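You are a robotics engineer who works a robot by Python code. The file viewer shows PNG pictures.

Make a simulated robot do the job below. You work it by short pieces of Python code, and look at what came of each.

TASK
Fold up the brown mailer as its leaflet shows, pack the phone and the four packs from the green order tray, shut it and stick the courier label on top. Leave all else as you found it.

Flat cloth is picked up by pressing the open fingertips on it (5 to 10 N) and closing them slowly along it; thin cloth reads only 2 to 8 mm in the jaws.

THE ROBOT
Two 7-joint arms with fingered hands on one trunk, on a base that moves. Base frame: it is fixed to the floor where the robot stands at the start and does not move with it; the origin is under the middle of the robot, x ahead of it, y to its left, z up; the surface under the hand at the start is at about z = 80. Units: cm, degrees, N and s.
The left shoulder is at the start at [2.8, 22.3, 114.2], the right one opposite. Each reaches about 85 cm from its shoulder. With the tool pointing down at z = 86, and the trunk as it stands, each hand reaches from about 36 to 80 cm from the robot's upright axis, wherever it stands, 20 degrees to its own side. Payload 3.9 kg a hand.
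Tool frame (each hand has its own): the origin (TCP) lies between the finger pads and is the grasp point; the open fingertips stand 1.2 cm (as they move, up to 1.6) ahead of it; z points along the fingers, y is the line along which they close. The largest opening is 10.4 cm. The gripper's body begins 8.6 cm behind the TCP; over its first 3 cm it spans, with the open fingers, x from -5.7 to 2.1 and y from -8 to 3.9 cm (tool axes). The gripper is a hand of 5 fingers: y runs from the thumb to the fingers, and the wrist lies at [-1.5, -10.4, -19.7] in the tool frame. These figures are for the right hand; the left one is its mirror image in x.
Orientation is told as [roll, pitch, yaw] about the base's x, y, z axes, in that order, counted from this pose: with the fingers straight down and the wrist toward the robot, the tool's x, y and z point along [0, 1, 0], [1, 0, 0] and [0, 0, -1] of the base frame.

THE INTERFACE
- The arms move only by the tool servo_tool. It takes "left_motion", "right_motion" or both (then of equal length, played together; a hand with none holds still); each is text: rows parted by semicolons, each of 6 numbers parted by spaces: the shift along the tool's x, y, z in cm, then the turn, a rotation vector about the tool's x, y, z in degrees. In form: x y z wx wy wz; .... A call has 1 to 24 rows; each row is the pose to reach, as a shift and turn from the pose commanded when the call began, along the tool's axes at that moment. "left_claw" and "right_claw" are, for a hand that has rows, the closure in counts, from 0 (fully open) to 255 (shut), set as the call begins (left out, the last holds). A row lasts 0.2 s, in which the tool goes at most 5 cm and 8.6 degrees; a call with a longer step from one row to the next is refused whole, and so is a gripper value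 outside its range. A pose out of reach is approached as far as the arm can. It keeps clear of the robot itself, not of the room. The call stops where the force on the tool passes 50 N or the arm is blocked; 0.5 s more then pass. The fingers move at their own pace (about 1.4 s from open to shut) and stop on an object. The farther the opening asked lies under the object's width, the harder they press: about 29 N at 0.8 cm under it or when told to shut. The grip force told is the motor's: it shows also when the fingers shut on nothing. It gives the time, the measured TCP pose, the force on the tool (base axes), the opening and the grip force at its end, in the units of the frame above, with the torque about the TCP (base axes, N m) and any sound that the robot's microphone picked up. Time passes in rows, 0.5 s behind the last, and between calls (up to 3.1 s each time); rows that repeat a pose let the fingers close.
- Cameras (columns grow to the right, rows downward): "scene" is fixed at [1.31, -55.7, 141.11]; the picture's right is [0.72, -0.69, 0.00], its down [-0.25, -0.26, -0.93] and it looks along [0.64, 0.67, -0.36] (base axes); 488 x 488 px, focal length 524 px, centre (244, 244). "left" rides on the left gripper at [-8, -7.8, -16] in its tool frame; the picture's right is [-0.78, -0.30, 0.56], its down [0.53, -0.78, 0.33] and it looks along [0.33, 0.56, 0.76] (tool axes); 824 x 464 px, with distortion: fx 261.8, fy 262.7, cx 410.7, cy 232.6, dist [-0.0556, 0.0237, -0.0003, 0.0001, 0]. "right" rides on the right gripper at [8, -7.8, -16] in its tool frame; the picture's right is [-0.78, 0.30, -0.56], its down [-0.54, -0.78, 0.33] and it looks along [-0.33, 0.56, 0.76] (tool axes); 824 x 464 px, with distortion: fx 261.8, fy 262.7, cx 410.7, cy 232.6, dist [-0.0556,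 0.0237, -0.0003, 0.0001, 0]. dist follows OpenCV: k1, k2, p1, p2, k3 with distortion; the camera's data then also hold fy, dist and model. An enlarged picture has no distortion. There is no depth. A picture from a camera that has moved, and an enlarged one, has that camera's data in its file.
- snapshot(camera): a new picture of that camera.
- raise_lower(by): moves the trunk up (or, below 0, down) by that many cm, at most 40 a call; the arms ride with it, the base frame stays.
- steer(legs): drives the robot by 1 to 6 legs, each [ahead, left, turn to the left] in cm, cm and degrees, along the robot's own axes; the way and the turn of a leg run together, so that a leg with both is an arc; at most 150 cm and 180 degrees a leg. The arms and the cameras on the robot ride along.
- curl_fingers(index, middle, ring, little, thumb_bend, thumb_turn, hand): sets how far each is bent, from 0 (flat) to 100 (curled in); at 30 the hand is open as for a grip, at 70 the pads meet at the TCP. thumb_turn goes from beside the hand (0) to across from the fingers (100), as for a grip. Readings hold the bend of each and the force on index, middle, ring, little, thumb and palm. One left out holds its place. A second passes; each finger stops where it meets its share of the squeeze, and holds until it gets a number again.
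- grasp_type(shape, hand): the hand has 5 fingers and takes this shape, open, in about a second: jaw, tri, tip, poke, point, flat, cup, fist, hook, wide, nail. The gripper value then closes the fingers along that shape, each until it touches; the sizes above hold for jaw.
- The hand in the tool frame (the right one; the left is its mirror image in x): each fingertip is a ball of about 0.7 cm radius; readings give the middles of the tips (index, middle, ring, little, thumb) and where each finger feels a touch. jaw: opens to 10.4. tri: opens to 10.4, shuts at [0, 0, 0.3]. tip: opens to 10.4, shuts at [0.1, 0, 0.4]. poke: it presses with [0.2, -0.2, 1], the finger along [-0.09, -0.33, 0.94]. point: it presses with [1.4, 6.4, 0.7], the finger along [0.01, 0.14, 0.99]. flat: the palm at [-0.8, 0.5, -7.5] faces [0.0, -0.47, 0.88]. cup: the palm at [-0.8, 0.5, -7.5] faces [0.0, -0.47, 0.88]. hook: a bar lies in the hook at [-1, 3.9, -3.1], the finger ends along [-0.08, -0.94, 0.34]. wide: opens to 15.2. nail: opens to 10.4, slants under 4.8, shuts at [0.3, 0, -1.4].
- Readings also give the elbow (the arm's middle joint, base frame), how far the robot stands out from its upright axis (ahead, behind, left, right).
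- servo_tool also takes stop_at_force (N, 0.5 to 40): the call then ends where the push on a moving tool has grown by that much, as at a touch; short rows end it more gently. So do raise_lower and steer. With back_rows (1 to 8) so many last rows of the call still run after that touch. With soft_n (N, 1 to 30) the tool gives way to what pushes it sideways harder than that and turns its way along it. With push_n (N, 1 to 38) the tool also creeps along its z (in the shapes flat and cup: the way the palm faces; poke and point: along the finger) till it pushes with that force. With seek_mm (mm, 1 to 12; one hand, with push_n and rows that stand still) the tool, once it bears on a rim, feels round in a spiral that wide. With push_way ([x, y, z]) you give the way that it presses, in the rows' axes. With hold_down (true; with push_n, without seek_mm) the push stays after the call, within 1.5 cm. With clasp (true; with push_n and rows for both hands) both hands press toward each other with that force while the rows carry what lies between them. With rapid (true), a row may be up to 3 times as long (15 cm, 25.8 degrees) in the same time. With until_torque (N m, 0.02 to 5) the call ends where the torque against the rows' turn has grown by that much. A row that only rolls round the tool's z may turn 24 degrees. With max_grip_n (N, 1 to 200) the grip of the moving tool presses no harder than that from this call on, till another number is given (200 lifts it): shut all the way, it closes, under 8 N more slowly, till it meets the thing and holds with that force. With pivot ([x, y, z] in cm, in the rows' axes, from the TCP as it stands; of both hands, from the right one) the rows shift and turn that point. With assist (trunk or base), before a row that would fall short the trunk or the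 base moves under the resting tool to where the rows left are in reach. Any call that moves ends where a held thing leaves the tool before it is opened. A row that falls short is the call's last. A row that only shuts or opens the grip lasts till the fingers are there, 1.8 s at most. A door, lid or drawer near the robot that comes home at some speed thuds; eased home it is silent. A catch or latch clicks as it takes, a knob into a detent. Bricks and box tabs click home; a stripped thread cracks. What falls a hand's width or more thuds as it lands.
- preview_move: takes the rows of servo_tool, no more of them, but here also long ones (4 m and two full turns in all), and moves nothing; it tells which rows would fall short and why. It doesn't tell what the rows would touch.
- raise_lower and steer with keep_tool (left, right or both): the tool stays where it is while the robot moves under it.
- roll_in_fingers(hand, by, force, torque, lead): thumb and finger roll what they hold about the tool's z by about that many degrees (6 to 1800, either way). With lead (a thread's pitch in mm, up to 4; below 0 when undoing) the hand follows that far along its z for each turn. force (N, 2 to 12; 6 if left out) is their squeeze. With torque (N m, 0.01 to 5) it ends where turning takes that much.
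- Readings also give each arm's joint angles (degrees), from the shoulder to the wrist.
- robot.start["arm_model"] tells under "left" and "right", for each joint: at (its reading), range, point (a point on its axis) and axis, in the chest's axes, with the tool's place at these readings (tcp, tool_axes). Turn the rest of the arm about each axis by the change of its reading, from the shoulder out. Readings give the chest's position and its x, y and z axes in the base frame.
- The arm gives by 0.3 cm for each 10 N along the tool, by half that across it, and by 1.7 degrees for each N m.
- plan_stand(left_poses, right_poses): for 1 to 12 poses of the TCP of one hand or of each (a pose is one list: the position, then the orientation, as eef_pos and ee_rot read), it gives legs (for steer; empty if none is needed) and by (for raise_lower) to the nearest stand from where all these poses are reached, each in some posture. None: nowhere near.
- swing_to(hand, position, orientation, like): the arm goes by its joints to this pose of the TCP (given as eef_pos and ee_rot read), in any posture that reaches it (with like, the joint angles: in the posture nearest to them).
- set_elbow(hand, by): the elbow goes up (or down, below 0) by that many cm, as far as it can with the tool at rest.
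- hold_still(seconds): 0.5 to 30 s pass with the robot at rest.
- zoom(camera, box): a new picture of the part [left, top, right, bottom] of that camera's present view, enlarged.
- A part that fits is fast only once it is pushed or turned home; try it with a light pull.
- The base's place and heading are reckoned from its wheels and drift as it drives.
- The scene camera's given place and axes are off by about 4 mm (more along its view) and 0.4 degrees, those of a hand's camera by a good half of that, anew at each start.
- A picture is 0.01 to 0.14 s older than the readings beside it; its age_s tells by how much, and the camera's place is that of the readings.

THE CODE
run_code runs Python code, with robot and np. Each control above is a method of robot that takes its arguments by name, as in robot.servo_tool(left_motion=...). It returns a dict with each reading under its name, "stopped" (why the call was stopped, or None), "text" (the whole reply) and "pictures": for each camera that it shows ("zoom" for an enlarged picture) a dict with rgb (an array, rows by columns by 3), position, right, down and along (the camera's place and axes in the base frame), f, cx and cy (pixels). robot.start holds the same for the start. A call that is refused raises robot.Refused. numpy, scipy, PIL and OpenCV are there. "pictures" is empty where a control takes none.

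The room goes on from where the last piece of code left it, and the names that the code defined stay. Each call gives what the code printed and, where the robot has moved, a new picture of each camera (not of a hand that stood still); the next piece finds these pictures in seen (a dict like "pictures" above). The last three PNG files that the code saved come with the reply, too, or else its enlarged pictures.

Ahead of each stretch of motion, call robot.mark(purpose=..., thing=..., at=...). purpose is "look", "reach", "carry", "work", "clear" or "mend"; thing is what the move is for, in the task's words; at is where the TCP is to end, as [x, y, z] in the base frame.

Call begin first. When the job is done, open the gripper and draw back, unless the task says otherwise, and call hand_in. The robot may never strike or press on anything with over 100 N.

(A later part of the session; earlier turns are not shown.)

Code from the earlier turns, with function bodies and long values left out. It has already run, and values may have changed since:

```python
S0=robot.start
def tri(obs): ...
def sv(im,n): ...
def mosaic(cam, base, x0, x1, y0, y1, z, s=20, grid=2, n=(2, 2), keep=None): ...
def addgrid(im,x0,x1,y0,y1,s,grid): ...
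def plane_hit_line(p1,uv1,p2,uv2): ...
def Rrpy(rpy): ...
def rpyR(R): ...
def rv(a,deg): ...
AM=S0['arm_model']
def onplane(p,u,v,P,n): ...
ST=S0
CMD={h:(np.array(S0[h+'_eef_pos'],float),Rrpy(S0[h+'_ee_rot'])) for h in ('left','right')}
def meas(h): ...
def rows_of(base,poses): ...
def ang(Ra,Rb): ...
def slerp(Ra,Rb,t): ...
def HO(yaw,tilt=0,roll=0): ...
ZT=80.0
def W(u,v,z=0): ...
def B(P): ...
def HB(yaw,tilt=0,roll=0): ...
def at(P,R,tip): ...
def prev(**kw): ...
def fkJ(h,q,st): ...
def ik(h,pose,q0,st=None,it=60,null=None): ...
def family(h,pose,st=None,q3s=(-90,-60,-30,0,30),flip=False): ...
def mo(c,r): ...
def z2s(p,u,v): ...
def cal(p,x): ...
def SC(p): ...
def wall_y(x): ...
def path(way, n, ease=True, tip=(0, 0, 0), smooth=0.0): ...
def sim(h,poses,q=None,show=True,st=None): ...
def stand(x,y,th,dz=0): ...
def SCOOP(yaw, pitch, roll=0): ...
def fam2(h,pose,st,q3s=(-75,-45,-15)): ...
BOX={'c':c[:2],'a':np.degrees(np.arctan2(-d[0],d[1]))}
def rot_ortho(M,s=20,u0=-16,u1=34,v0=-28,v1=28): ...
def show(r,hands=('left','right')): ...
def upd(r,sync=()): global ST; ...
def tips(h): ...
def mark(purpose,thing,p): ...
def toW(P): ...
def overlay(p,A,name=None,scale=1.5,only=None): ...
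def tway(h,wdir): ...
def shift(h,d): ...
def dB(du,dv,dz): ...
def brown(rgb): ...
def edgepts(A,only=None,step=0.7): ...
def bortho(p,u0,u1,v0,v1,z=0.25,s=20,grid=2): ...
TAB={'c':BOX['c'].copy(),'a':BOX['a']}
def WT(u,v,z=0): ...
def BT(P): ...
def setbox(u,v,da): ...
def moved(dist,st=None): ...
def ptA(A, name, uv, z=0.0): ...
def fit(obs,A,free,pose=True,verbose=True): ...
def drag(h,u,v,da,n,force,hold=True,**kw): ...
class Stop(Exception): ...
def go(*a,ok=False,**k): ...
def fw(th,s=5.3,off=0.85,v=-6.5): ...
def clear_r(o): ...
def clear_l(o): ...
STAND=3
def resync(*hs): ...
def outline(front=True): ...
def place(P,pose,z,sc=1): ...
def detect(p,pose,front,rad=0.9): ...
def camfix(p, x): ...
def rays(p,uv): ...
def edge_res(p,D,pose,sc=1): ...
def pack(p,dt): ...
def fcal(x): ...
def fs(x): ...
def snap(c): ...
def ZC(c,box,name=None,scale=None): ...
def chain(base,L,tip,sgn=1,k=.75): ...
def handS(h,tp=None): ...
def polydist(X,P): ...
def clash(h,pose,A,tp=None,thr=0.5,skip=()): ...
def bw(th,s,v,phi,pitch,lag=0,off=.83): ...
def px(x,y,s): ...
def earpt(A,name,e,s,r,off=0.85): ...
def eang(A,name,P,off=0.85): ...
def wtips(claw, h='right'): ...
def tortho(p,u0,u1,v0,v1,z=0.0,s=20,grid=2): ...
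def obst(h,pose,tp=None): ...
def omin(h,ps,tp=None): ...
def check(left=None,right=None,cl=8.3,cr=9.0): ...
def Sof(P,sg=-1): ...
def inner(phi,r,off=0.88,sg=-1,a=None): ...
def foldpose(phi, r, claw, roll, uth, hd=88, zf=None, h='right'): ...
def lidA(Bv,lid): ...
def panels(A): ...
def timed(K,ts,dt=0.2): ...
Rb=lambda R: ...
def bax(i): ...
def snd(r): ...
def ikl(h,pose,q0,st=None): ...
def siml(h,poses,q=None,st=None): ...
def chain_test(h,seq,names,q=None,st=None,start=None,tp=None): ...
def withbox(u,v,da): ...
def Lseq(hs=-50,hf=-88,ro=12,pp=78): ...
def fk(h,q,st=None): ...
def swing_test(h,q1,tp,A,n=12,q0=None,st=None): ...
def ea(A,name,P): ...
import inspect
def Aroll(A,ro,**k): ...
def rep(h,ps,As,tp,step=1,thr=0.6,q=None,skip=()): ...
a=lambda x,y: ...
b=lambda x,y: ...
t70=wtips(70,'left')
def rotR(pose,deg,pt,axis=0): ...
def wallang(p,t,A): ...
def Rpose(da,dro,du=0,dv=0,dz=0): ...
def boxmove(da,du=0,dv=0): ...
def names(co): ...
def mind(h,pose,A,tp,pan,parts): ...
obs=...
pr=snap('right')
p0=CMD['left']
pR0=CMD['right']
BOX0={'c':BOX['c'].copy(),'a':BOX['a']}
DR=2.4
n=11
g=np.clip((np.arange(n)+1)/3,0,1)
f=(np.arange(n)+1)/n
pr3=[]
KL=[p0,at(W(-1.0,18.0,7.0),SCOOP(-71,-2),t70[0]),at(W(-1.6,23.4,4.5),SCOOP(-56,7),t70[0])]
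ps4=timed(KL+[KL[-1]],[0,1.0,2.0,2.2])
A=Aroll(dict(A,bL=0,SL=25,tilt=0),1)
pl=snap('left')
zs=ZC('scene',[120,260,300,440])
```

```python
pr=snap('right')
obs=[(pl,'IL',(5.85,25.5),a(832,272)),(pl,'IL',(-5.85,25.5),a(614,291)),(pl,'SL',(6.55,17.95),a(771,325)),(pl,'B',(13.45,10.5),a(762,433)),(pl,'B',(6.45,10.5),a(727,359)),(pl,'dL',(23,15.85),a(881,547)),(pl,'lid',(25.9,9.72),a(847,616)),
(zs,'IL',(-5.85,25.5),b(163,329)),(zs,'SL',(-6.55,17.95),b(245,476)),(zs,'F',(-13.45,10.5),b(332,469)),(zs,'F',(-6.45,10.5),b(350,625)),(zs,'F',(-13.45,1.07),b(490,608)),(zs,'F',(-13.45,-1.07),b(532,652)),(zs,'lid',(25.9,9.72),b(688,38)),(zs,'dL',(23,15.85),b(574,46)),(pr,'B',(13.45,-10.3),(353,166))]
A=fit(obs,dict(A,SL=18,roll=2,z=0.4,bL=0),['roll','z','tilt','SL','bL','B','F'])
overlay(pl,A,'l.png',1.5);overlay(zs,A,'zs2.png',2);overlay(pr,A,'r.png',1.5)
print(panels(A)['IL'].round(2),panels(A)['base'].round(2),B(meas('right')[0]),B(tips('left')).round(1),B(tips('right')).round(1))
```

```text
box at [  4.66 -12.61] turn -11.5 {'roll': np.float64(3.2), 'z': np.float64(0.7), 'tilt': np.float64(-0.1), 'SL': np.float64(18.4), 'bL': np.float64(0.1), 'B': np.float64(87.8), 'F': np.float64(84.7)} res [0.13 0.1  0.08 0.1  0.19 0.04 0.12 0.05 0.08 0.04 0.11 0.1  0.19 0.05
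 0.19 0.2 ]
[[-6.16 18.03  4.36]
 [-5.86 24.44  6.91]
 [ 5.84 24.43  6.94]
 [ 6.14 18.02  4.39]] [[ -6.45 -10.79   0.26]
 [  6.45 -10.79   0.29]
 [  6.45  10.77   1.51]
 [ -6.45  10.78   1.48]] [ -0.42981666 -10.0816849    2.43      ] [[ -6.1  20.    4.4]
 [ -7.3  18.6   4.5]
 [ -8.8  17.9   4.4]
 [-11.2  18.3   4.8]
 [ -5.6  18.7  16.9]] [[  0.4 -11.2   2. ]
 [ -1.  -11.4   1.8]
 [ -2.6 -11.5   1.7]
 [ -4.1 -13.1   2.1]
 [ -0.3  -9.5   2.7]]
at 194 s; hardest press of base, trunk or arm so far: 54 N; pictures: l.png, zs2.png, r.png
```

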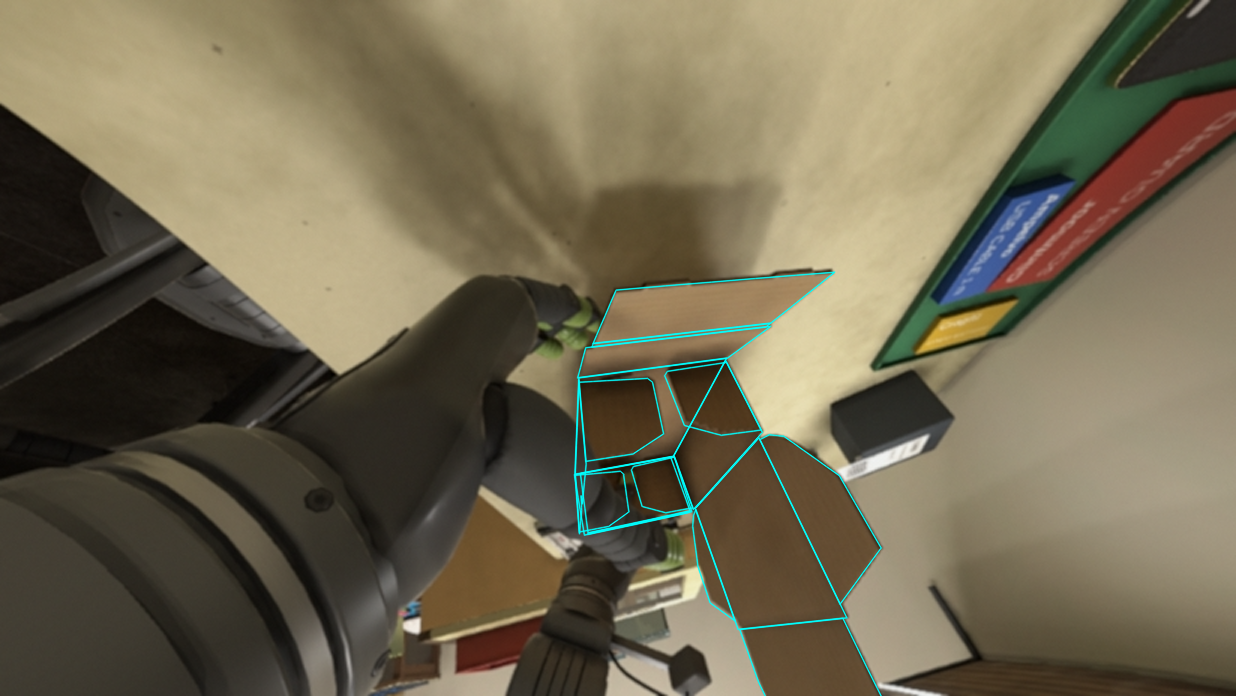

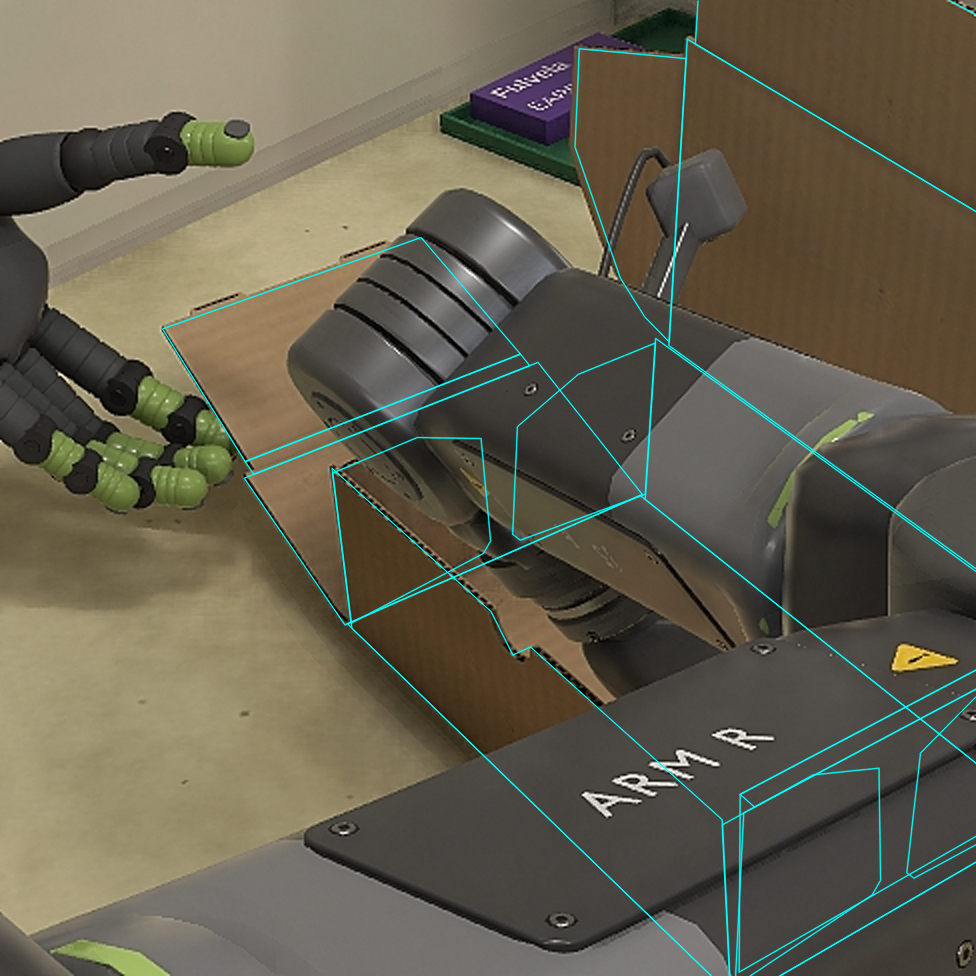

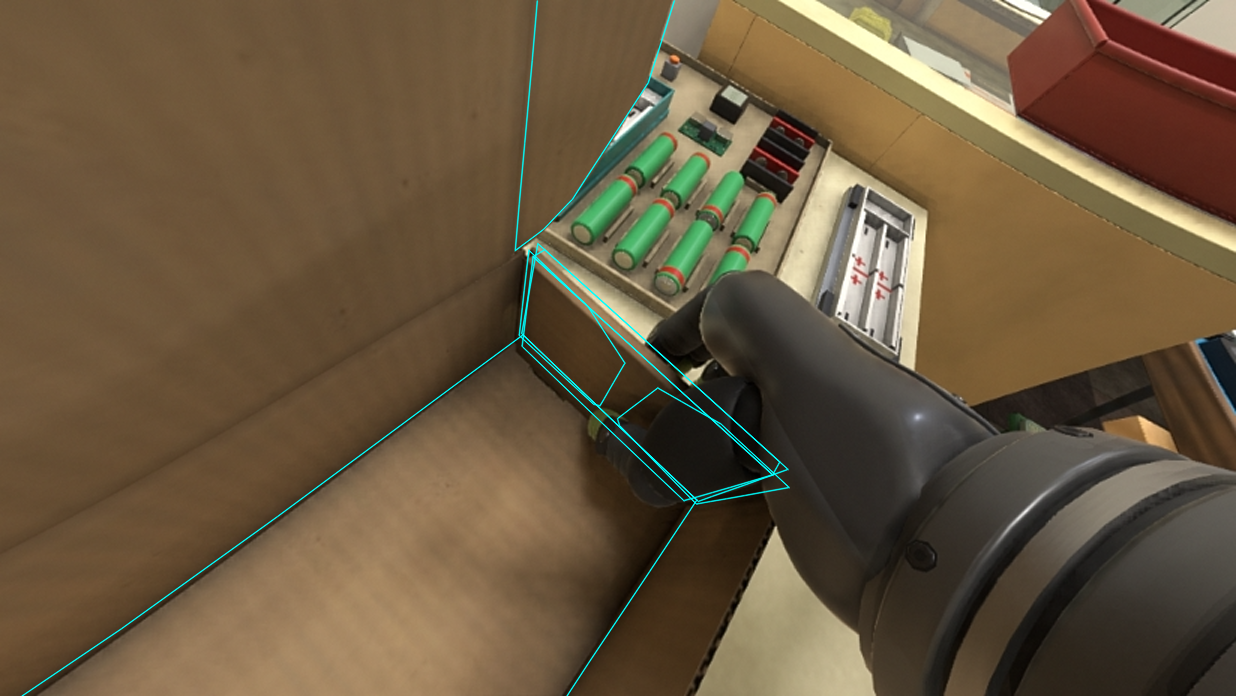

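```python
resync('left');resync('right')
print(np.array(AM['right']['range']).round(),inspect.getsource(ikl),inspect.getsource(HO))
t255=wtips(255);t200=wtips(200)
pR0=CMD['right'];up=(pR0[0]+[0,0,7.0],pR0[1])
for nm_,tg in [('front',(W(-6.7,-2,4.0),HB(0,0,0))),('front t-10',(W(-6.7,-2,4.0),HB(0,-10,0))),('front roll',(W(-6.7,-2,4.0),HB(0,0,15))),('floor0',(W(0,-3,1.4),HB(0,0,0))),('floor20',(W(0,-3,1.4),HB(20,0,0))),('floor-20',(W(0,-3,1.4),HB(-20,0,0)))]:
    print(nm_);chain_test('right',[up,(tg[0]*[1,1,0]+[0,0,ZT+10],tg[1]),tg],['up','over','down'],tp=t255)
```

```text
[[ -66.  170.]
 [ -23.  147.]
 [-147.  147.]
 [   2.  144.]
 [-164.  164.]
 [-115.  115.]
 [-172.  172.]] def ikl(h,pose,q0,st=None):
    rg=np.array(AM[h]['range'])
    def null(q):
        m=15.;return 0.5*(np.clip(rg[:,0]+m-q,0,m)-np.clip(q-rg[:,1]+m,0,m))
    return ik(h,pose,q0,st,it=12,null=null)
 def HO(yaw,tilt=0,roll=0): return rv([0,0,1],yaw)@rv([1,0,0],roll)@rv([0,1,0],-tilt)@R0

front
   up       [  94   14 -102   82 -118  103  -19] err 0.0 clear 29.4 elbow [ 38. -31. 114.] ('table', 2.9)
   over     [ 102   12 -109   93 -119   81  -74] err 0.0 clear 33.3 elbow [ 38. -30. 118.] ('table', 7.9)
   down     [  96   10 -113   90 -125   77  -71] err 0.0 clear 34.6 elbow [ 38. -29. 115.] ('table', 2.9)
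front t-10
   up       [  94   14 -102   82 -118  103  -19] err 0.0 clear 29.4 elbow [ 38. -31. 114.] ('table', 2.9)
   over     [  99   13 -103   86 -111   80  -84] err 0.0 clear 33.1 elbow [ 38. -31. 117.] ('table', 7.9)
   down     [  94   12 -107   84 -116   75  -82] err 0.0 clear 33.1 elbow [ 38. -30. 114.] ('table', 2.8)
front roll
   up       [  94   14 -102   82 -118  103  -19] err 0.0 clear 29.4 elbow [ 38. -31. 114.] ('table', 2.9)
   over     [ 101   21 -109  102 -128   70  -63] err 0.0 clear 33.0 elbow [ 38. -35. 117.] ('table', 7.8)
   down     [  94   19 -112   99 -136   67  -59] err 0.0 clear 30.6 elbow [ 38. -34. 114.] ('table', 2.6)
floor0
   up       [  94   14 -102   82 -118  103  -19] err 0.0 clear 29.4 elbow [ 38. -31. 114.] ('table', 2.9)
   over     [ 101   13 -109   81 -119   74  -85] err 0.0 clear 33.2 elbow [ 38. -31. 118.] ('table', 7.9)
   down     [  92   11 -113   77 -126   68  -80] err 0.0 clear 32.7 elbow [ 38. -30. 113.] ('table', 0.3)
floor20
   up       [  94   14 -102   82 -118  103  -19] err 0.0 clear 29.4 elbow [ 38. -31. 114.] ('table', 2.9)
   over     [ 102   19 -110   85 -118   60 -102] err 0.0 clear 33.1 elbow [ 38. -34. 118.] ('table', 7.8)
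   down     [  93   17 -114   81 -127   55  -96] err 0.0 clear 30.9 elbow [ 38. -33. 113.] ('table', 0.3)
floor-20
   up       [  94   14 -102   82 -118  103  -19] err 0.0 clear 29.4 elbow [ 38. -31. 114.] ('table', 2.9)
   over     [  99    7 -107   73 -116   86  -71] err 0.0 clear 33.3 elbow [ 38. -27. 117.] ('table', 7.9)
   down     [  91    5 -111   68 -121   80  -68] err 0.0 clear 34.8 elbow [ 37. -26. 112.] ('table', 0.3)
at 194 s; hardest press of base, trunk or arm so far: 54 N; pictures: none, as the robot has not moved
```

```python
print({k:v for k,v in ST.items() if 'chest' in k or 'base' in k or 'stands' in k or 'head' in k or 'trunk' in k},STAND)
print(robot.plan_stand(left_poses=[[88.3,40.6,83,0,0,0],[92,33,82,0,0,90],[95.6,19.8,82,0,0,0],[93.6,6.7,82,0,0,90],[56,0,84,0,0,0]])['text'])
```

```text
{'trunk travel left (down, up)': [-25.8, 13.3], 'robot x, y, heading': [-2.23, -10.77, 12.6], 'stands out': [62.0, 39.0, 40.6, 34.9], 'chest position': [-3.32, -11.37, 114.46], 'chest axes': [[0.9736, 0.2191, -0.064], [-0.2196, 0.9756, -0.0003], [0.0624, 0.0144, 0.998]], 'hardest press of base, trunk or arm so far': '54 N'} 3
legs: None
by: None
at 194 s; hardest press of base, trunk or arm so far: 54 N; pictures: scene
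```

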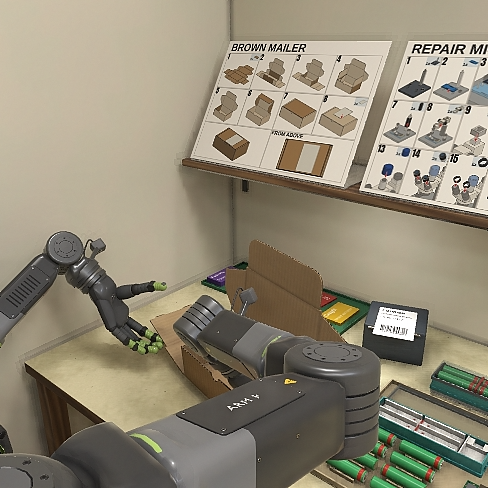

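```python
def P6(p,R): return [round(float(v),1) for v in list(p)+list(rpyR(R))]
def ps_stand(left=None,right=None):
    k={}
    if left: k['left_poses']=[P6(*p) for p in left]
    if right: k['right_poses']=[P6(*p) for p in right]
    return robot.plan_stand(**k)['text'].replace('\n',' ')
for tilt in (0,20,35,50):
    print(tilt,'purple',ps_stand([((88.3,40.6,82),HO(15,tilt))]),'| red',ps_stand([((95.6,19.8,81),HO(5,tilt))]),'| blue',ps_stand([((87.6,18,82),HO(5,tilt))]),'| phone',ps_stand([((92,33,82),HO(-85,0,0)@np.eye(3) if tilt==0 else rv([0,1,0],-tilt)@HO(-85))]))
print(S0.keys())
print({k:v for k,v in robot.start.items() if k not in ('pictures','arm_model','text')})
```

```text
0 purple legs: [[15.0, 15.0, 0.0], [0.0, 0.0, -30.0]] by: -20.0 | red legs: [[15.0, 7.5, 0.0], [0.0, 0.0, -30.0]] by: -20.0 | blue legs: [[15.0, 7.5, 0.0], [0.0, 0.0, -30.0]] by: -20.0 | phone legs: None by: None
20 purple legs: [[15.0, 7.5, 0.0], [0.0, 0.0, -15.0]] by: -20.0 | red legs: [[15.0, 7.5, 0.0], [0.0, 0.0, -30.0]] by: -20.0 | blue legs: [[15.0, 7.5, 0.0], [0.0, 0.0, -15.0]] by: -20.0 | phone legs: None by: None
35 purple legs: [[15.0, 7.5, 0.0], [0.0, 0.0, -15.0]] by: -20.0 | red legs: [[15.0, 7.5, 0.0], [0.0, 0.0, -30.0]] by: -20.0 | blue legs: [[15.0, 7.5, 0.0]] by: -20.0 | phone legs: [[15.0, 15.0, 0.0], [0.0, 0.0, -30.0]] by: -20.0
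50 purple legs: [[15.0, 7.5, 0.0]] by: -20.0 | red legs: [[15.0, 7.5, 0.0], [0.0, 0.0, -15.0]] by: -20.0 | blue legs: [[15.0, 7.5, 0.0]] by: -20.0 | phone legs: [[15.0, 15.0, 0.0], [0.0, 0.0, -30.0]] by: -20.0
dict_keys(['stopped', 'text', 't', 'left_eef_pos', 'left_ee_rot', 'left_contact_force', 'left_wrist_torque', 'left_opening', 'left_grip_force', 'left_shape', 'left_bend', 'left_finger forces', 'left_fingertips', 'left_joint angles', 'left_elbow', 'right_eef_pos', 'right_ee_rot', 'right_contact_force', 'right_wrist_torque', 'right_opening', 'right_grip_force', 'right_shape', 'right_bend', 'right_finger forces', 'right_fingertips', 'right_joint angles', 'right_elbow', 'trunk travel left (down, up)', 'robot x, y, heading', 'stands out', 'chest position', 'chest axes', 'pictures', 'arm_model'])
{'stopped': None, 't': 0.0, 'left_eef_pos': [55.01, 25.02, 104.96], 'left_ee_rot': [0.0, 0.1, 0.0], 'left_contact_force': [-0.6, -0.4, -0.4], 'left_wrist_torque': [0.0, 0.02, -0.03], 'left_opening': 10.34, 'left_grip_force': 0.1, 'left_shape': 'jaw', 'left_bend': [30.0, 30.0, 30.0, 30.0, 30.0, 97.0], 'left_finger forces': [0.1, 0.1, 0.0, 0.0, 0.1, 0.0], 'left_fingertips': [[-0.65, 5.76, 0.27], [1.04, 5.92, 0.45], [2.73, 6.04, -0.06], [4.29, 5.75, -1.91], [0.02, -5.92, 0.14]], 'left_joint angles': [61.3, 22.5, -13.2, 101.4, 28.3, -115.2, 18.1], 'left_elbow': [29.54, 34.08, 99.74], 'right_eef_pos': [45.37, -13.92, 100.3], 'right_ee_rot': [0.0, 0.2, -0.1], 'right_contact_force': [0.4, 0.8, 0.8], 'right_wrist_torque': [-0.03, 0.03, -0.02], 'right_opening': 10.37, 'right_grip_force': 0.1, 'right_shape': 'jaw', 'right_bend': [30.0, 30.0, 30.0, 30.0, 30.0, 97.0], 'right_finger forces': [0.0, 0.0, 0.0, 0.0, 0.0, 0.0], 'right_fingertips': [[0.61, 5.81, 0.31], [-1.15, 5.93, 0.39], [-2.75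, 5.91, -0.01], [-4.34, 5.66, -1.89], [0.03, -5.86, 0.14]], 'right_joint angles': [82.0, 42.6, -64.4, 124.1, -124.2, 99.7, -109.5], 'right_elbow': [27.78, -43.29, 109.99], 'trunk travel left (down, up)': [-25.9, 13.2], 'robot x, y, heading': [-0.17, 0.18, 0.1], 'stands out': [62.6, 38.9, 41.4, 50.5], 'chest position': [-0.93, -0.03, 114.43], 'chest axes': [[0.9978, 0.0, -0.0656], [0.0, 1.0, 0.0], [0.0656, 0.0, 0.9978]]}
at 194 s; hardest press of base, trunk or arm so far: 54 N; pictures: scene
```

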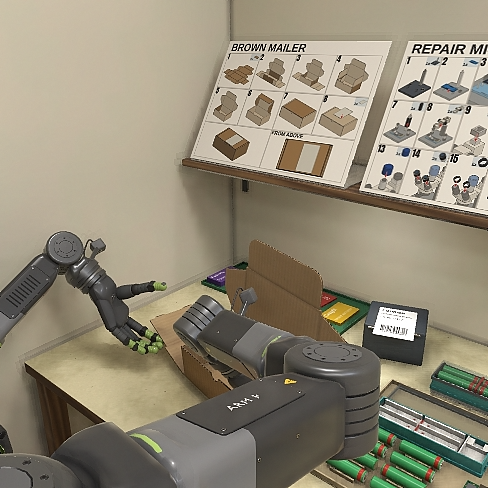

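```python
BOX0={'c':BOX['c'].copy(),'a':BOX['a']};pR0=CMD['right'];p0=CMD['left']
def setbox(u,v,da): BOX['c']=WT(u,v)[:2];BOX['a']=TAB['a']+da
setbox(1.2,-13.3,3)
pt=W(-0.35,-10.15,2.5);print(BT(pR0[0]),BT(pt))
pR1=(pt,rv([0,0,1],8)@pR0[1])
pL1=at(W(-1.8,23.2,2.2),SCOOP(-53,13),t70[0])
n=8
pr5=path([pR0,pR1],n);pl5=path([p0,(p0[0]*0.6+pL1[0]*0.4-[0,0,1.1],slerp(p0[1],pL1[1],0.4)),pL1],n)
print(omin('left',pl5,t70),omin('right',pr5),clash('left',pL1,Aroll(A,2),t70))
check(left=pl5,right=pr5)
mark('mend','the mailer, turned square again',pt)
r=go(left=pl5,right=pr5,ok=True)
A=Aroll(A,2)
pl=snap('left');overlay(pl,A,'l.png',1.5)
zs=ZC('scene',[120,260,300,440]);overlay(zs,A,'zs2.png',2)
```

```text
[  2.22323762 -22.40662658   2.43      ] [  1.38168962 -23.45440736   2.5       ]
('table', 1.3) ('table', 1.0) 
  check left err 0.02 clear 13.3 q [ 34  23  -4  92  56 -93 137] elbow [ 9. 27. 89.]
  check right err 0.01 clear 26.6 q [  83   18  -99   86 -131   99  -23] elbow [ 38. -34. 108.]
  [left off [ 0.22 -0.15 -0.01] 0.2 deg]
  [right off [-0.02  0.51 -0.48] 0.8 deg]
t 196.7 stopped=None
 L box[-1.24 21.53  8.31] rot[-0.5, 76.9, 134.9] F[0.4, 0.3, 0.1] T[0.03, 0.04, -0.01] open 10.98 grip 0.0 ff[0.0, 0.0, 0.0, 0.0, 0.0, 0.0]
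    q[ 34  23  -4  93  56 -93 137] elbow[9.23, 27.06, 89.07]
 R box[-0.29 -9.64  2.02] rot[19.5, 3.3, -65.8] F[2.7, 0.9, 13.1] T[0.01, -0.09, 0.09] open 0.91 grip 29.0 ff[17.5, 5.5, 0.0, 0.0, 27.8, 0.0]
    q[  83   18 -100   87 -131   99  -23] elbow[37.81, -33.86, 108.18]
 extra {'right_touch': [[0.16, 1.14, 0.26], [-0.81, 0.38, 0.15], None, None, [0.57, 0.2, -0.16]], "left joints allow a turn about the tool's z of": [360.0, -60.0], "right joints allow a turn about the tool's z of": [260.0, -70.0], 'hardest press of base, trunk or arm so far': '54 N', 'stops so far': 1}
at 197 s; hardest press of base, trunk or arm so far: 54 N; pictures: scene, right, left, l.png, zs2.png
```

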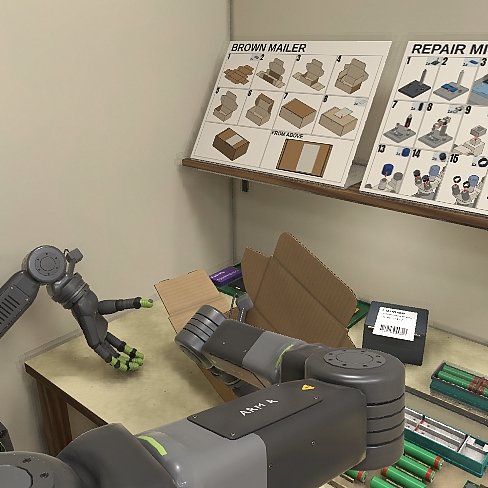

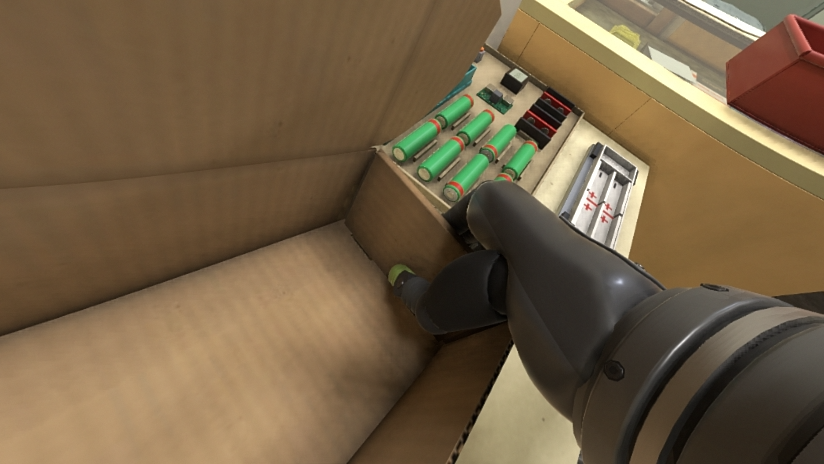

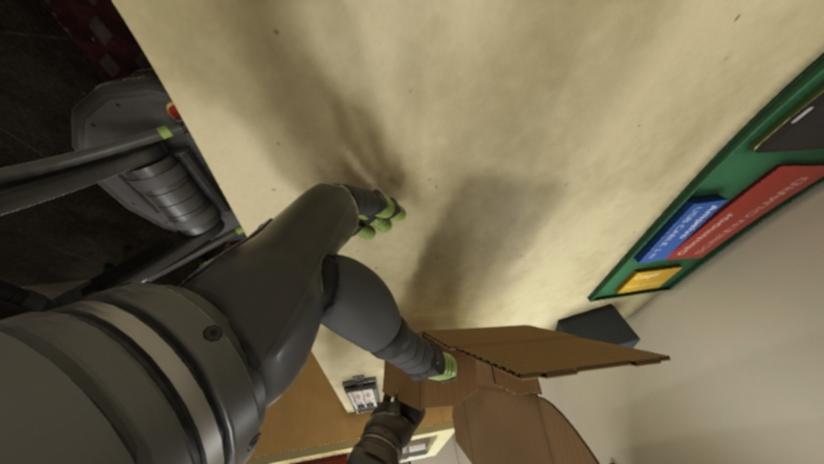

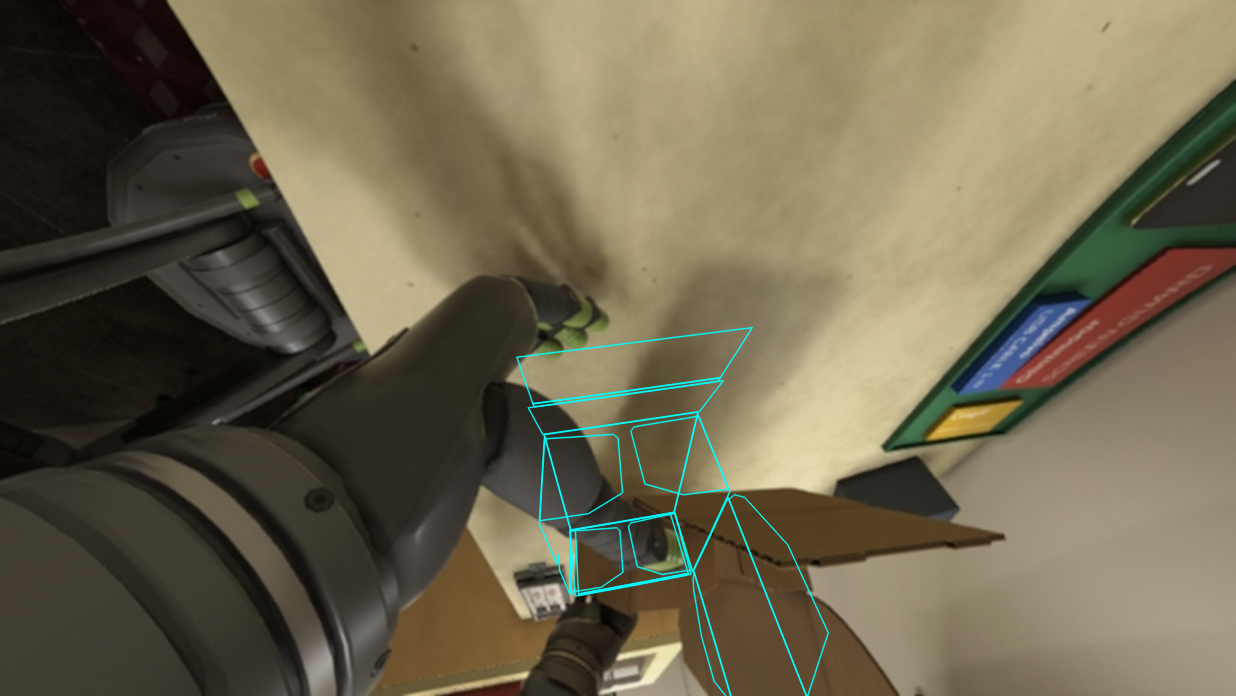

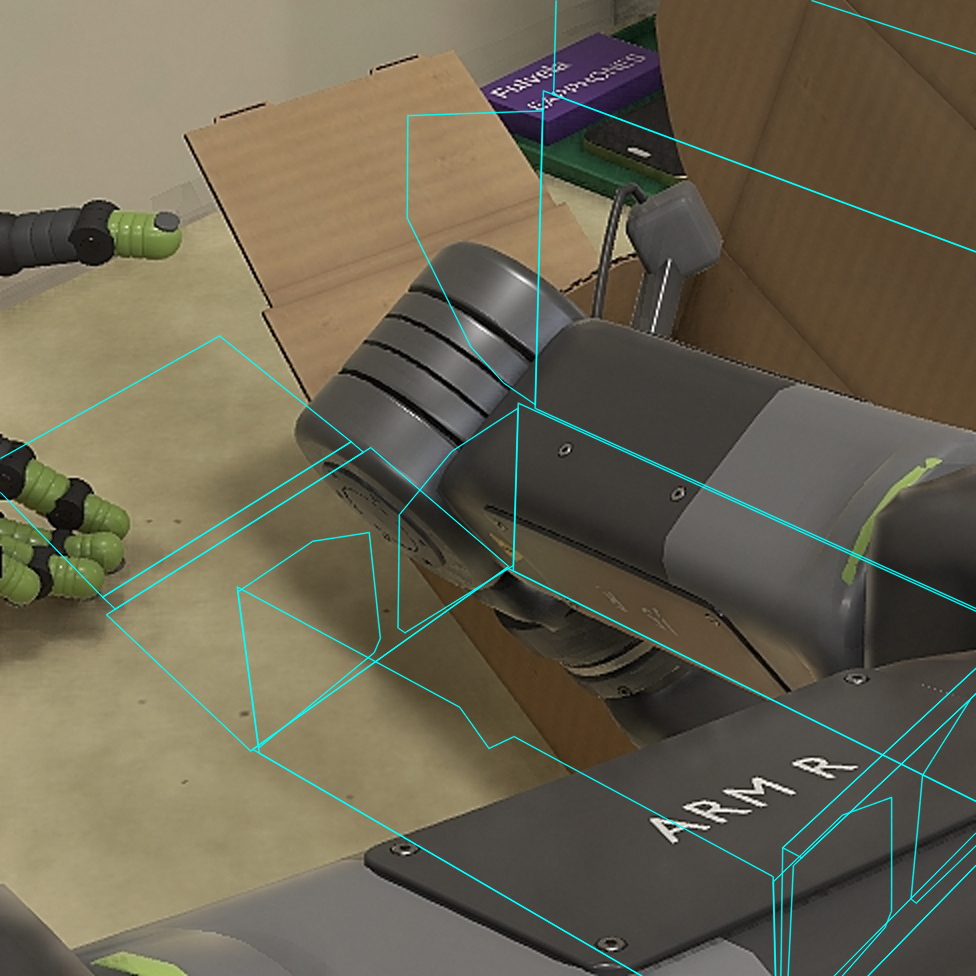

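```python
pr=snap('right')
obs=[(pl,'IL',(5.85,25.5),a(1004,538)),(pl,'IL',(-5.85,25.5),a(783,563)),(pl,'SL',(-6.55,10.8),a(634,497)),
(zs,'IL',(-5.85,25.5),b(184,136)),(zs,'IL',(5.85,25.5),b(453,51)),(zs,'SL',(-6.55,17.95),b(263,313)),(zs,'SL',(6.55,17.95),b(565,202)),(pr,'B',(13.45,-10.3),(376,150)),(pr,'base',(6.35,-10.0),(346,221))]
setbox(5,-13,-20)
A=fit(obs,dict(A,SL=18.4,roll=24,z=4,bL=0),['roll','z','tilt'])
overlay(pl,A,'l.png',1.5);overlay(zs,A,'zs2.png',2);overlay(pr,A,'r.png',1.5)
print(panels(A)['IL'].round(2),panels(A)['base'].round(2),B(meas('right')[0]),B(tips('left')).round(1),B(tips('right')).round(1))
```

```text
box at [  4.27 -13.07] turn -12.2 {'roll': np.float64(18.9), 'z': np.float64(3.7), 'tilt': np.float64(0.3)} res [0.04 0.19 0.41 0.16 0.15 0.2  0.28 0.2  0.2 ]
[[-6.14 16.37 12.16]
 [-5.83 21.86 16.34]
 [ 5.87 21.88 16.29]
 [ 6.16 16.39 12.1 ]] [[ -6.45 -10.27   0.43]
 [  6.45 -10.25   0.38]
 [  6.45  10.19   7.38]
 [ -6.45  10.17   7.43]] [ -0.70214741 -10.25211129   2.02      ] [[-10.5  20.9   2.3]
 [-11.5  19.4   2.3]
 [-12.8  18.4   2.2]
 [-15.2  18.3   2.9]
 [ -8.7  18.7  14.5]] [[  0.2 -11.2   1.6]
 [ -1.2 -11.4   1.3]
 [ -2.8 -11.8   1.3]
 [ -3.8 -13.8   1.7]
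 [ -0.1  -9.8   2.6]]
at 197 s; hardest press of base, trunk or arm so far: 54 N; pictures: l.png, zs2.png, r.png
```

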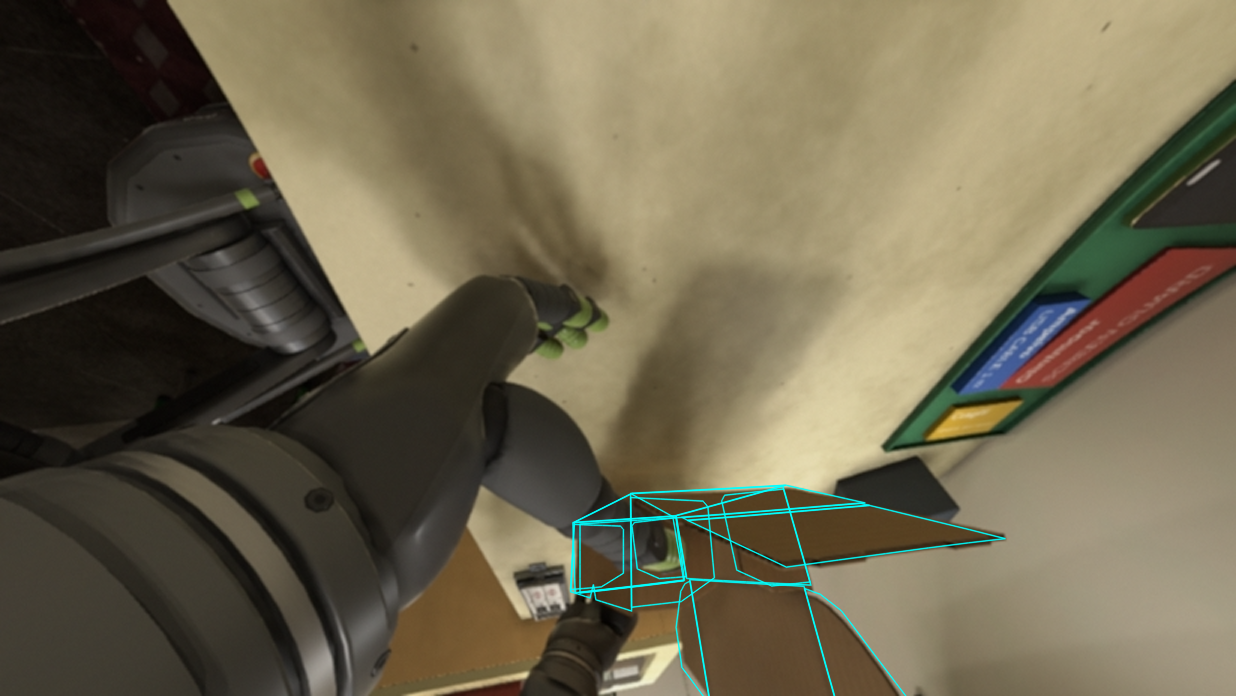

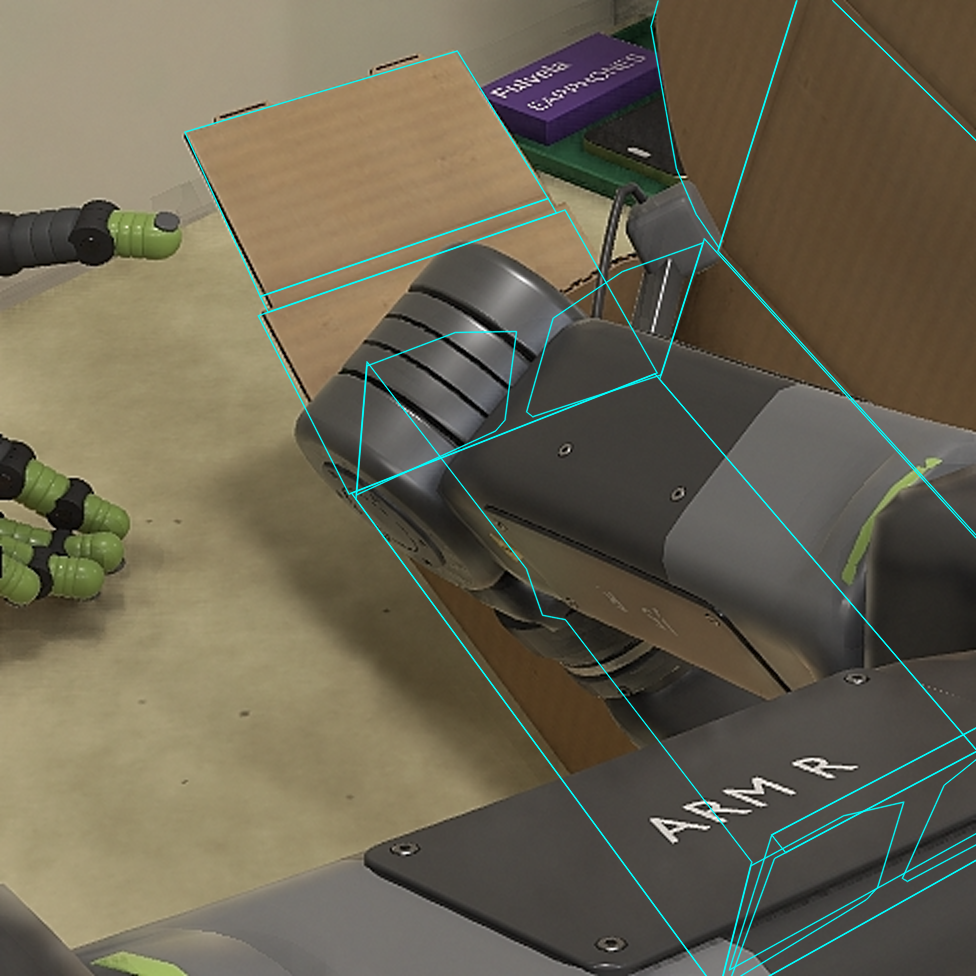

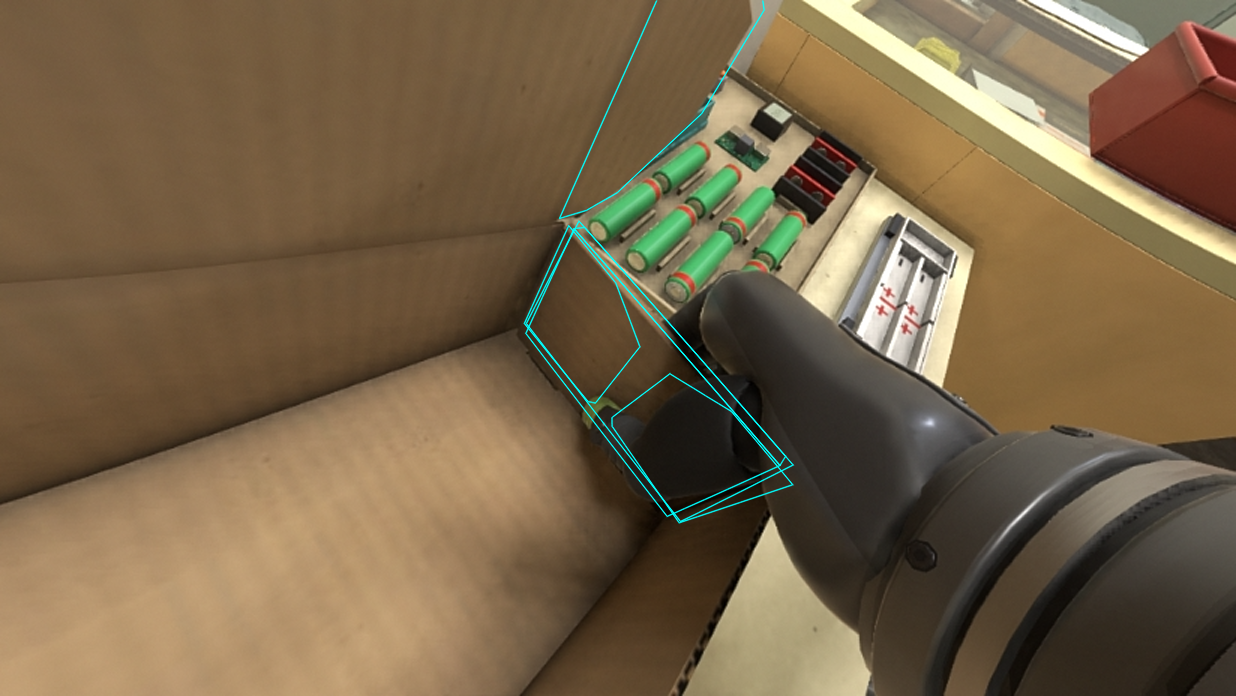

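```python
def _go(left=None,right=None,quiet=False,sync=True,**kw):
    a={};P={'left':left,'right':right}
    for h,ps in P.items():
        if ps is not None: a[h+'_motion']=rows_of(CMD[h],ps)
    r=robot.servo_tool(**a,**kw);upd(r)
    if r['stopped']:
        for h in P: 
            if P[h] is not None or h not in HELD: CMD[h]=meas(h)
    for h,ps in P.items():
        if ps is None: continue
        m=meas(h);HELD.discard(h)
        if kw.get('hold_down'): HELD.add(h)
        if r['stopped'] or 'push_n' in kw or 'soft_n' in kw or 'short' in r['text']:
            CMD[h]=m; print('  [%s resynced; off by %s]'%(h,(m[0]-ps[-1][0]).round(2)))
        else:
            CMD[h]=ps[-1]
            if not quiet: print('  [%s off %s %.1f deg]'%(h,(m[0]-ps[-1][0]).round(2),ang(m[1],ps[-1][1])))
    if not quiet: show(r,[h for h in P if P[h] is not None])
    return r
HELD=set()
tr=pr3[-1];Rd=tr[1]@pR0[1].T
CMD['right']=(tr[0]+Rd@(pR1[0]-pR0[0]),Rd@pR1[1]);print(B(CMD['right'][0]),B(meas('right')[0]))
pR0=CMD['right'];pR1=(pR0[0]+bax(1)*1.05+[0,0,0.1],pR0[1])
mark('mend','the mailer, set down flat',pR1[0])
r=go(right=path([pR0,pR1],4),ok=True)
A=Aroll(dict(A,tilt=0),0);pl=snap('left');overlay(pl,A,'l.png',1.5)
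```

```text
[ -0.80383327 -10.70693864   1.66709444] [ -0.70214741 -10.25211129   2.02      ]
  [right off [0.01 0.15 0.25] 0.5 deg]
t 197.9 stopped=None
 R box[-0.81 -9.51  2.02] rot[19.0, 3.0, -66.2] F[-0.4, -1.5, 11.5] T[-0.15, 0.05, -0.07] open 0.92 grip 29.2 ff[23.2, 5.5, 0.0, 0.0, 28.1, 0.1]
    q[  83   16  -99   85 -130   99  -23] elbow[37.69, -32.51, 107.78]
 extra {'right_touch': [[0.66, 1.08, 0.41], [-0.89, 0.34, 0.12], None, None, [0.78, -0.04, -0.07]], "right joints allow a turn about the tool's z of": [250.0, -70.0], 'hardest press of base, trunk or arm so far': '54 N', 'stops so far': 1}
at 198 s; hardest press of base, trunk or arm so far: 54 N; pictures: scene, right, l.png
```

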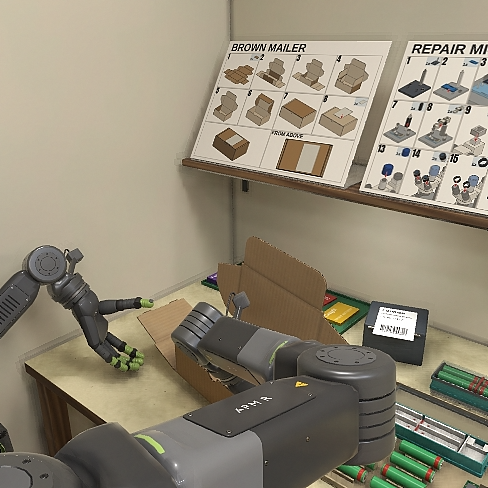

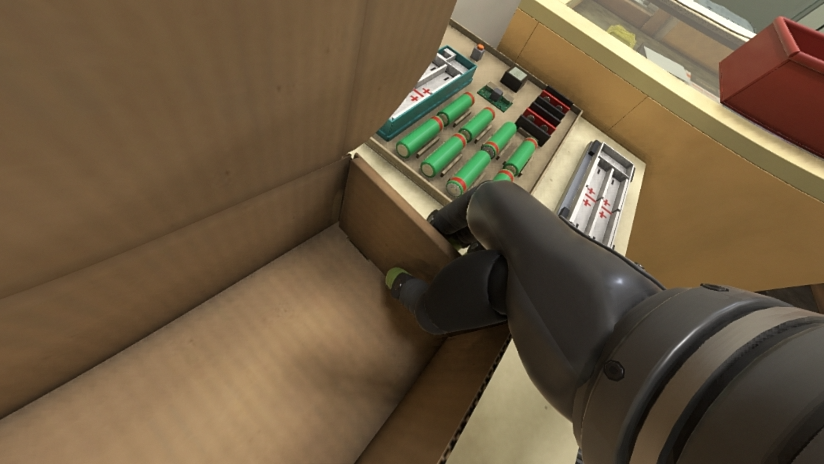

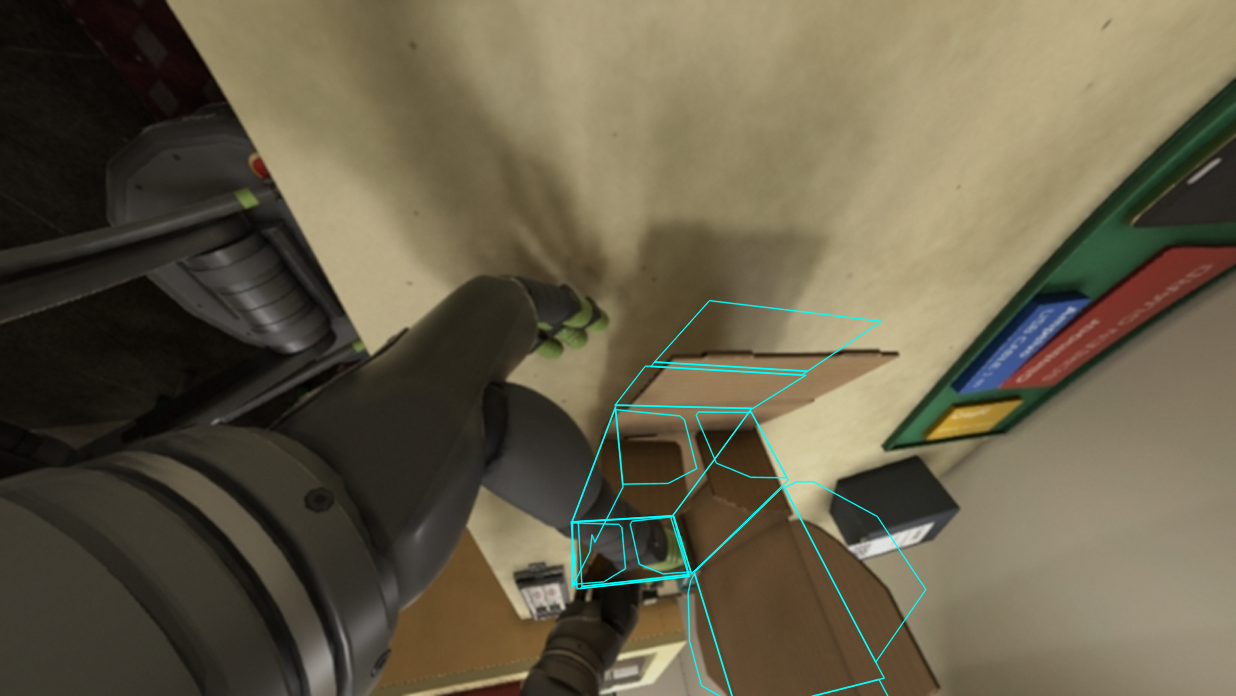

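```python
t185=wtips(185);pR0=CMD['right']
pa=(pR0[0]+bax(1)*0.2+[0,0,0.45],pR0[1]);up=(W(-0.9,-10.0,9.3),pR0[1]);ov=(W(-7.1,-2.5,10.0),HB(1,5,0))
prs=[pa,pa]+path([pa,up,ov],15,smooth=0.5)
oo=rep('right',prs,A,t185,step=2,thr=0.3)
check(right=prs)
mark('reach','front wall of the mailer',ov[0])
r=go(right=prs,right_claw=185)
pr=snap('right');pl=snap('left');overlay(pl,A,'l.png',1.5);overlay(pr,A,'r.png',1.5)
```

```text
0 [-0.8 -9.5  2.2] idx [  1.3 -11.5   1.9] [  83   16  -99   84 -130   99  -24] e0.0 cl 27.3 ('table', 0.5) eBR/index 0.2 SR/index -0.1
2 [-0.8 -9.6  3.9] idx [  1.3 -11.7   3.6] [  85   17  -99   86 -129  100  -24] e0.0 cl 27.7 ('table', 2.2) SR/index 0.0
4 [-1.  -9.8  8.3] idx [  1.1 -11.9   8. ] [  91   18  -99   89 -123  102  -24] e0.0 cl 29.8 ('btray', 5.7) 
6 [-1.9 -8.8  9.4] idx [  0.5 -10.5   9.1] [  94   18 -102   92 -123  100  -31] e0.0 cl 31.4 ('btray', 7.3) 
8 [-3.1 -7.4  9.5] idx [-0.4 -8.6  9.4] [  96   17 -104   94 -124   98  -39] e0.0 cl 32.3 ('table', 8.3) 
10 [-4.3 -5.9  9.7] idx [-1.4 -6.5  9.6] [  97   16 -105   96 -125   94  -48] e0.0 cl 33.3 ('table', 8.4) 
12 [-5.5 -4.5  9.8] idx [-2.5 -4.6  9.7] [  99   15 -107   97 -126   91  -57] e0.0 cl 34.2 ('table', 8.5) 
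14 [-6.4 -3.3  9.9] idx [-3.5 -3.   9.8] [ 100   14 -107   98 -127   88  -64] e0.0 cl 34.9 ('table', 8.6) 
16 [-7.1 -2.5 10. ] idx [-4.2 -1.8  9.8] [ 100   13 -108   99 -127   85  -69] e0.0 cl 35.5 ('table', 8.7) 
  check right err 0.01 clear 27.3 q [  97   14 -104   99 -129   88  -72] elbow [ 38. -31. 116.]
  [right off [-0.01  0.17 -0.21] 0.2 deg]
t 201.8 stopped=None
 R box[-7.13 -2.33  9.79] rot[0.1, -5.1, -5.8] F[0.0, 0.0, 0.0] T[-0.02, 0.02, 0.0] open 4.28 grip 0.2 ff[0.0, 0.1, 0.1, 0.1, 0.0, 0.0]
    q[  99   14 -106   99 -128   87  -70] elbow[38.25, -30.84, 116.71]
 extra {"right joints allow a turn about the tool's z of": [280.0, -80.0], 'hardest press of base, trunk or arm so far': '54 N', 'stops so far': 1}
at 202 s; hardest press of base, trunk or arm so far: 54 N; pictures: scene, right, l.png, r.png
```

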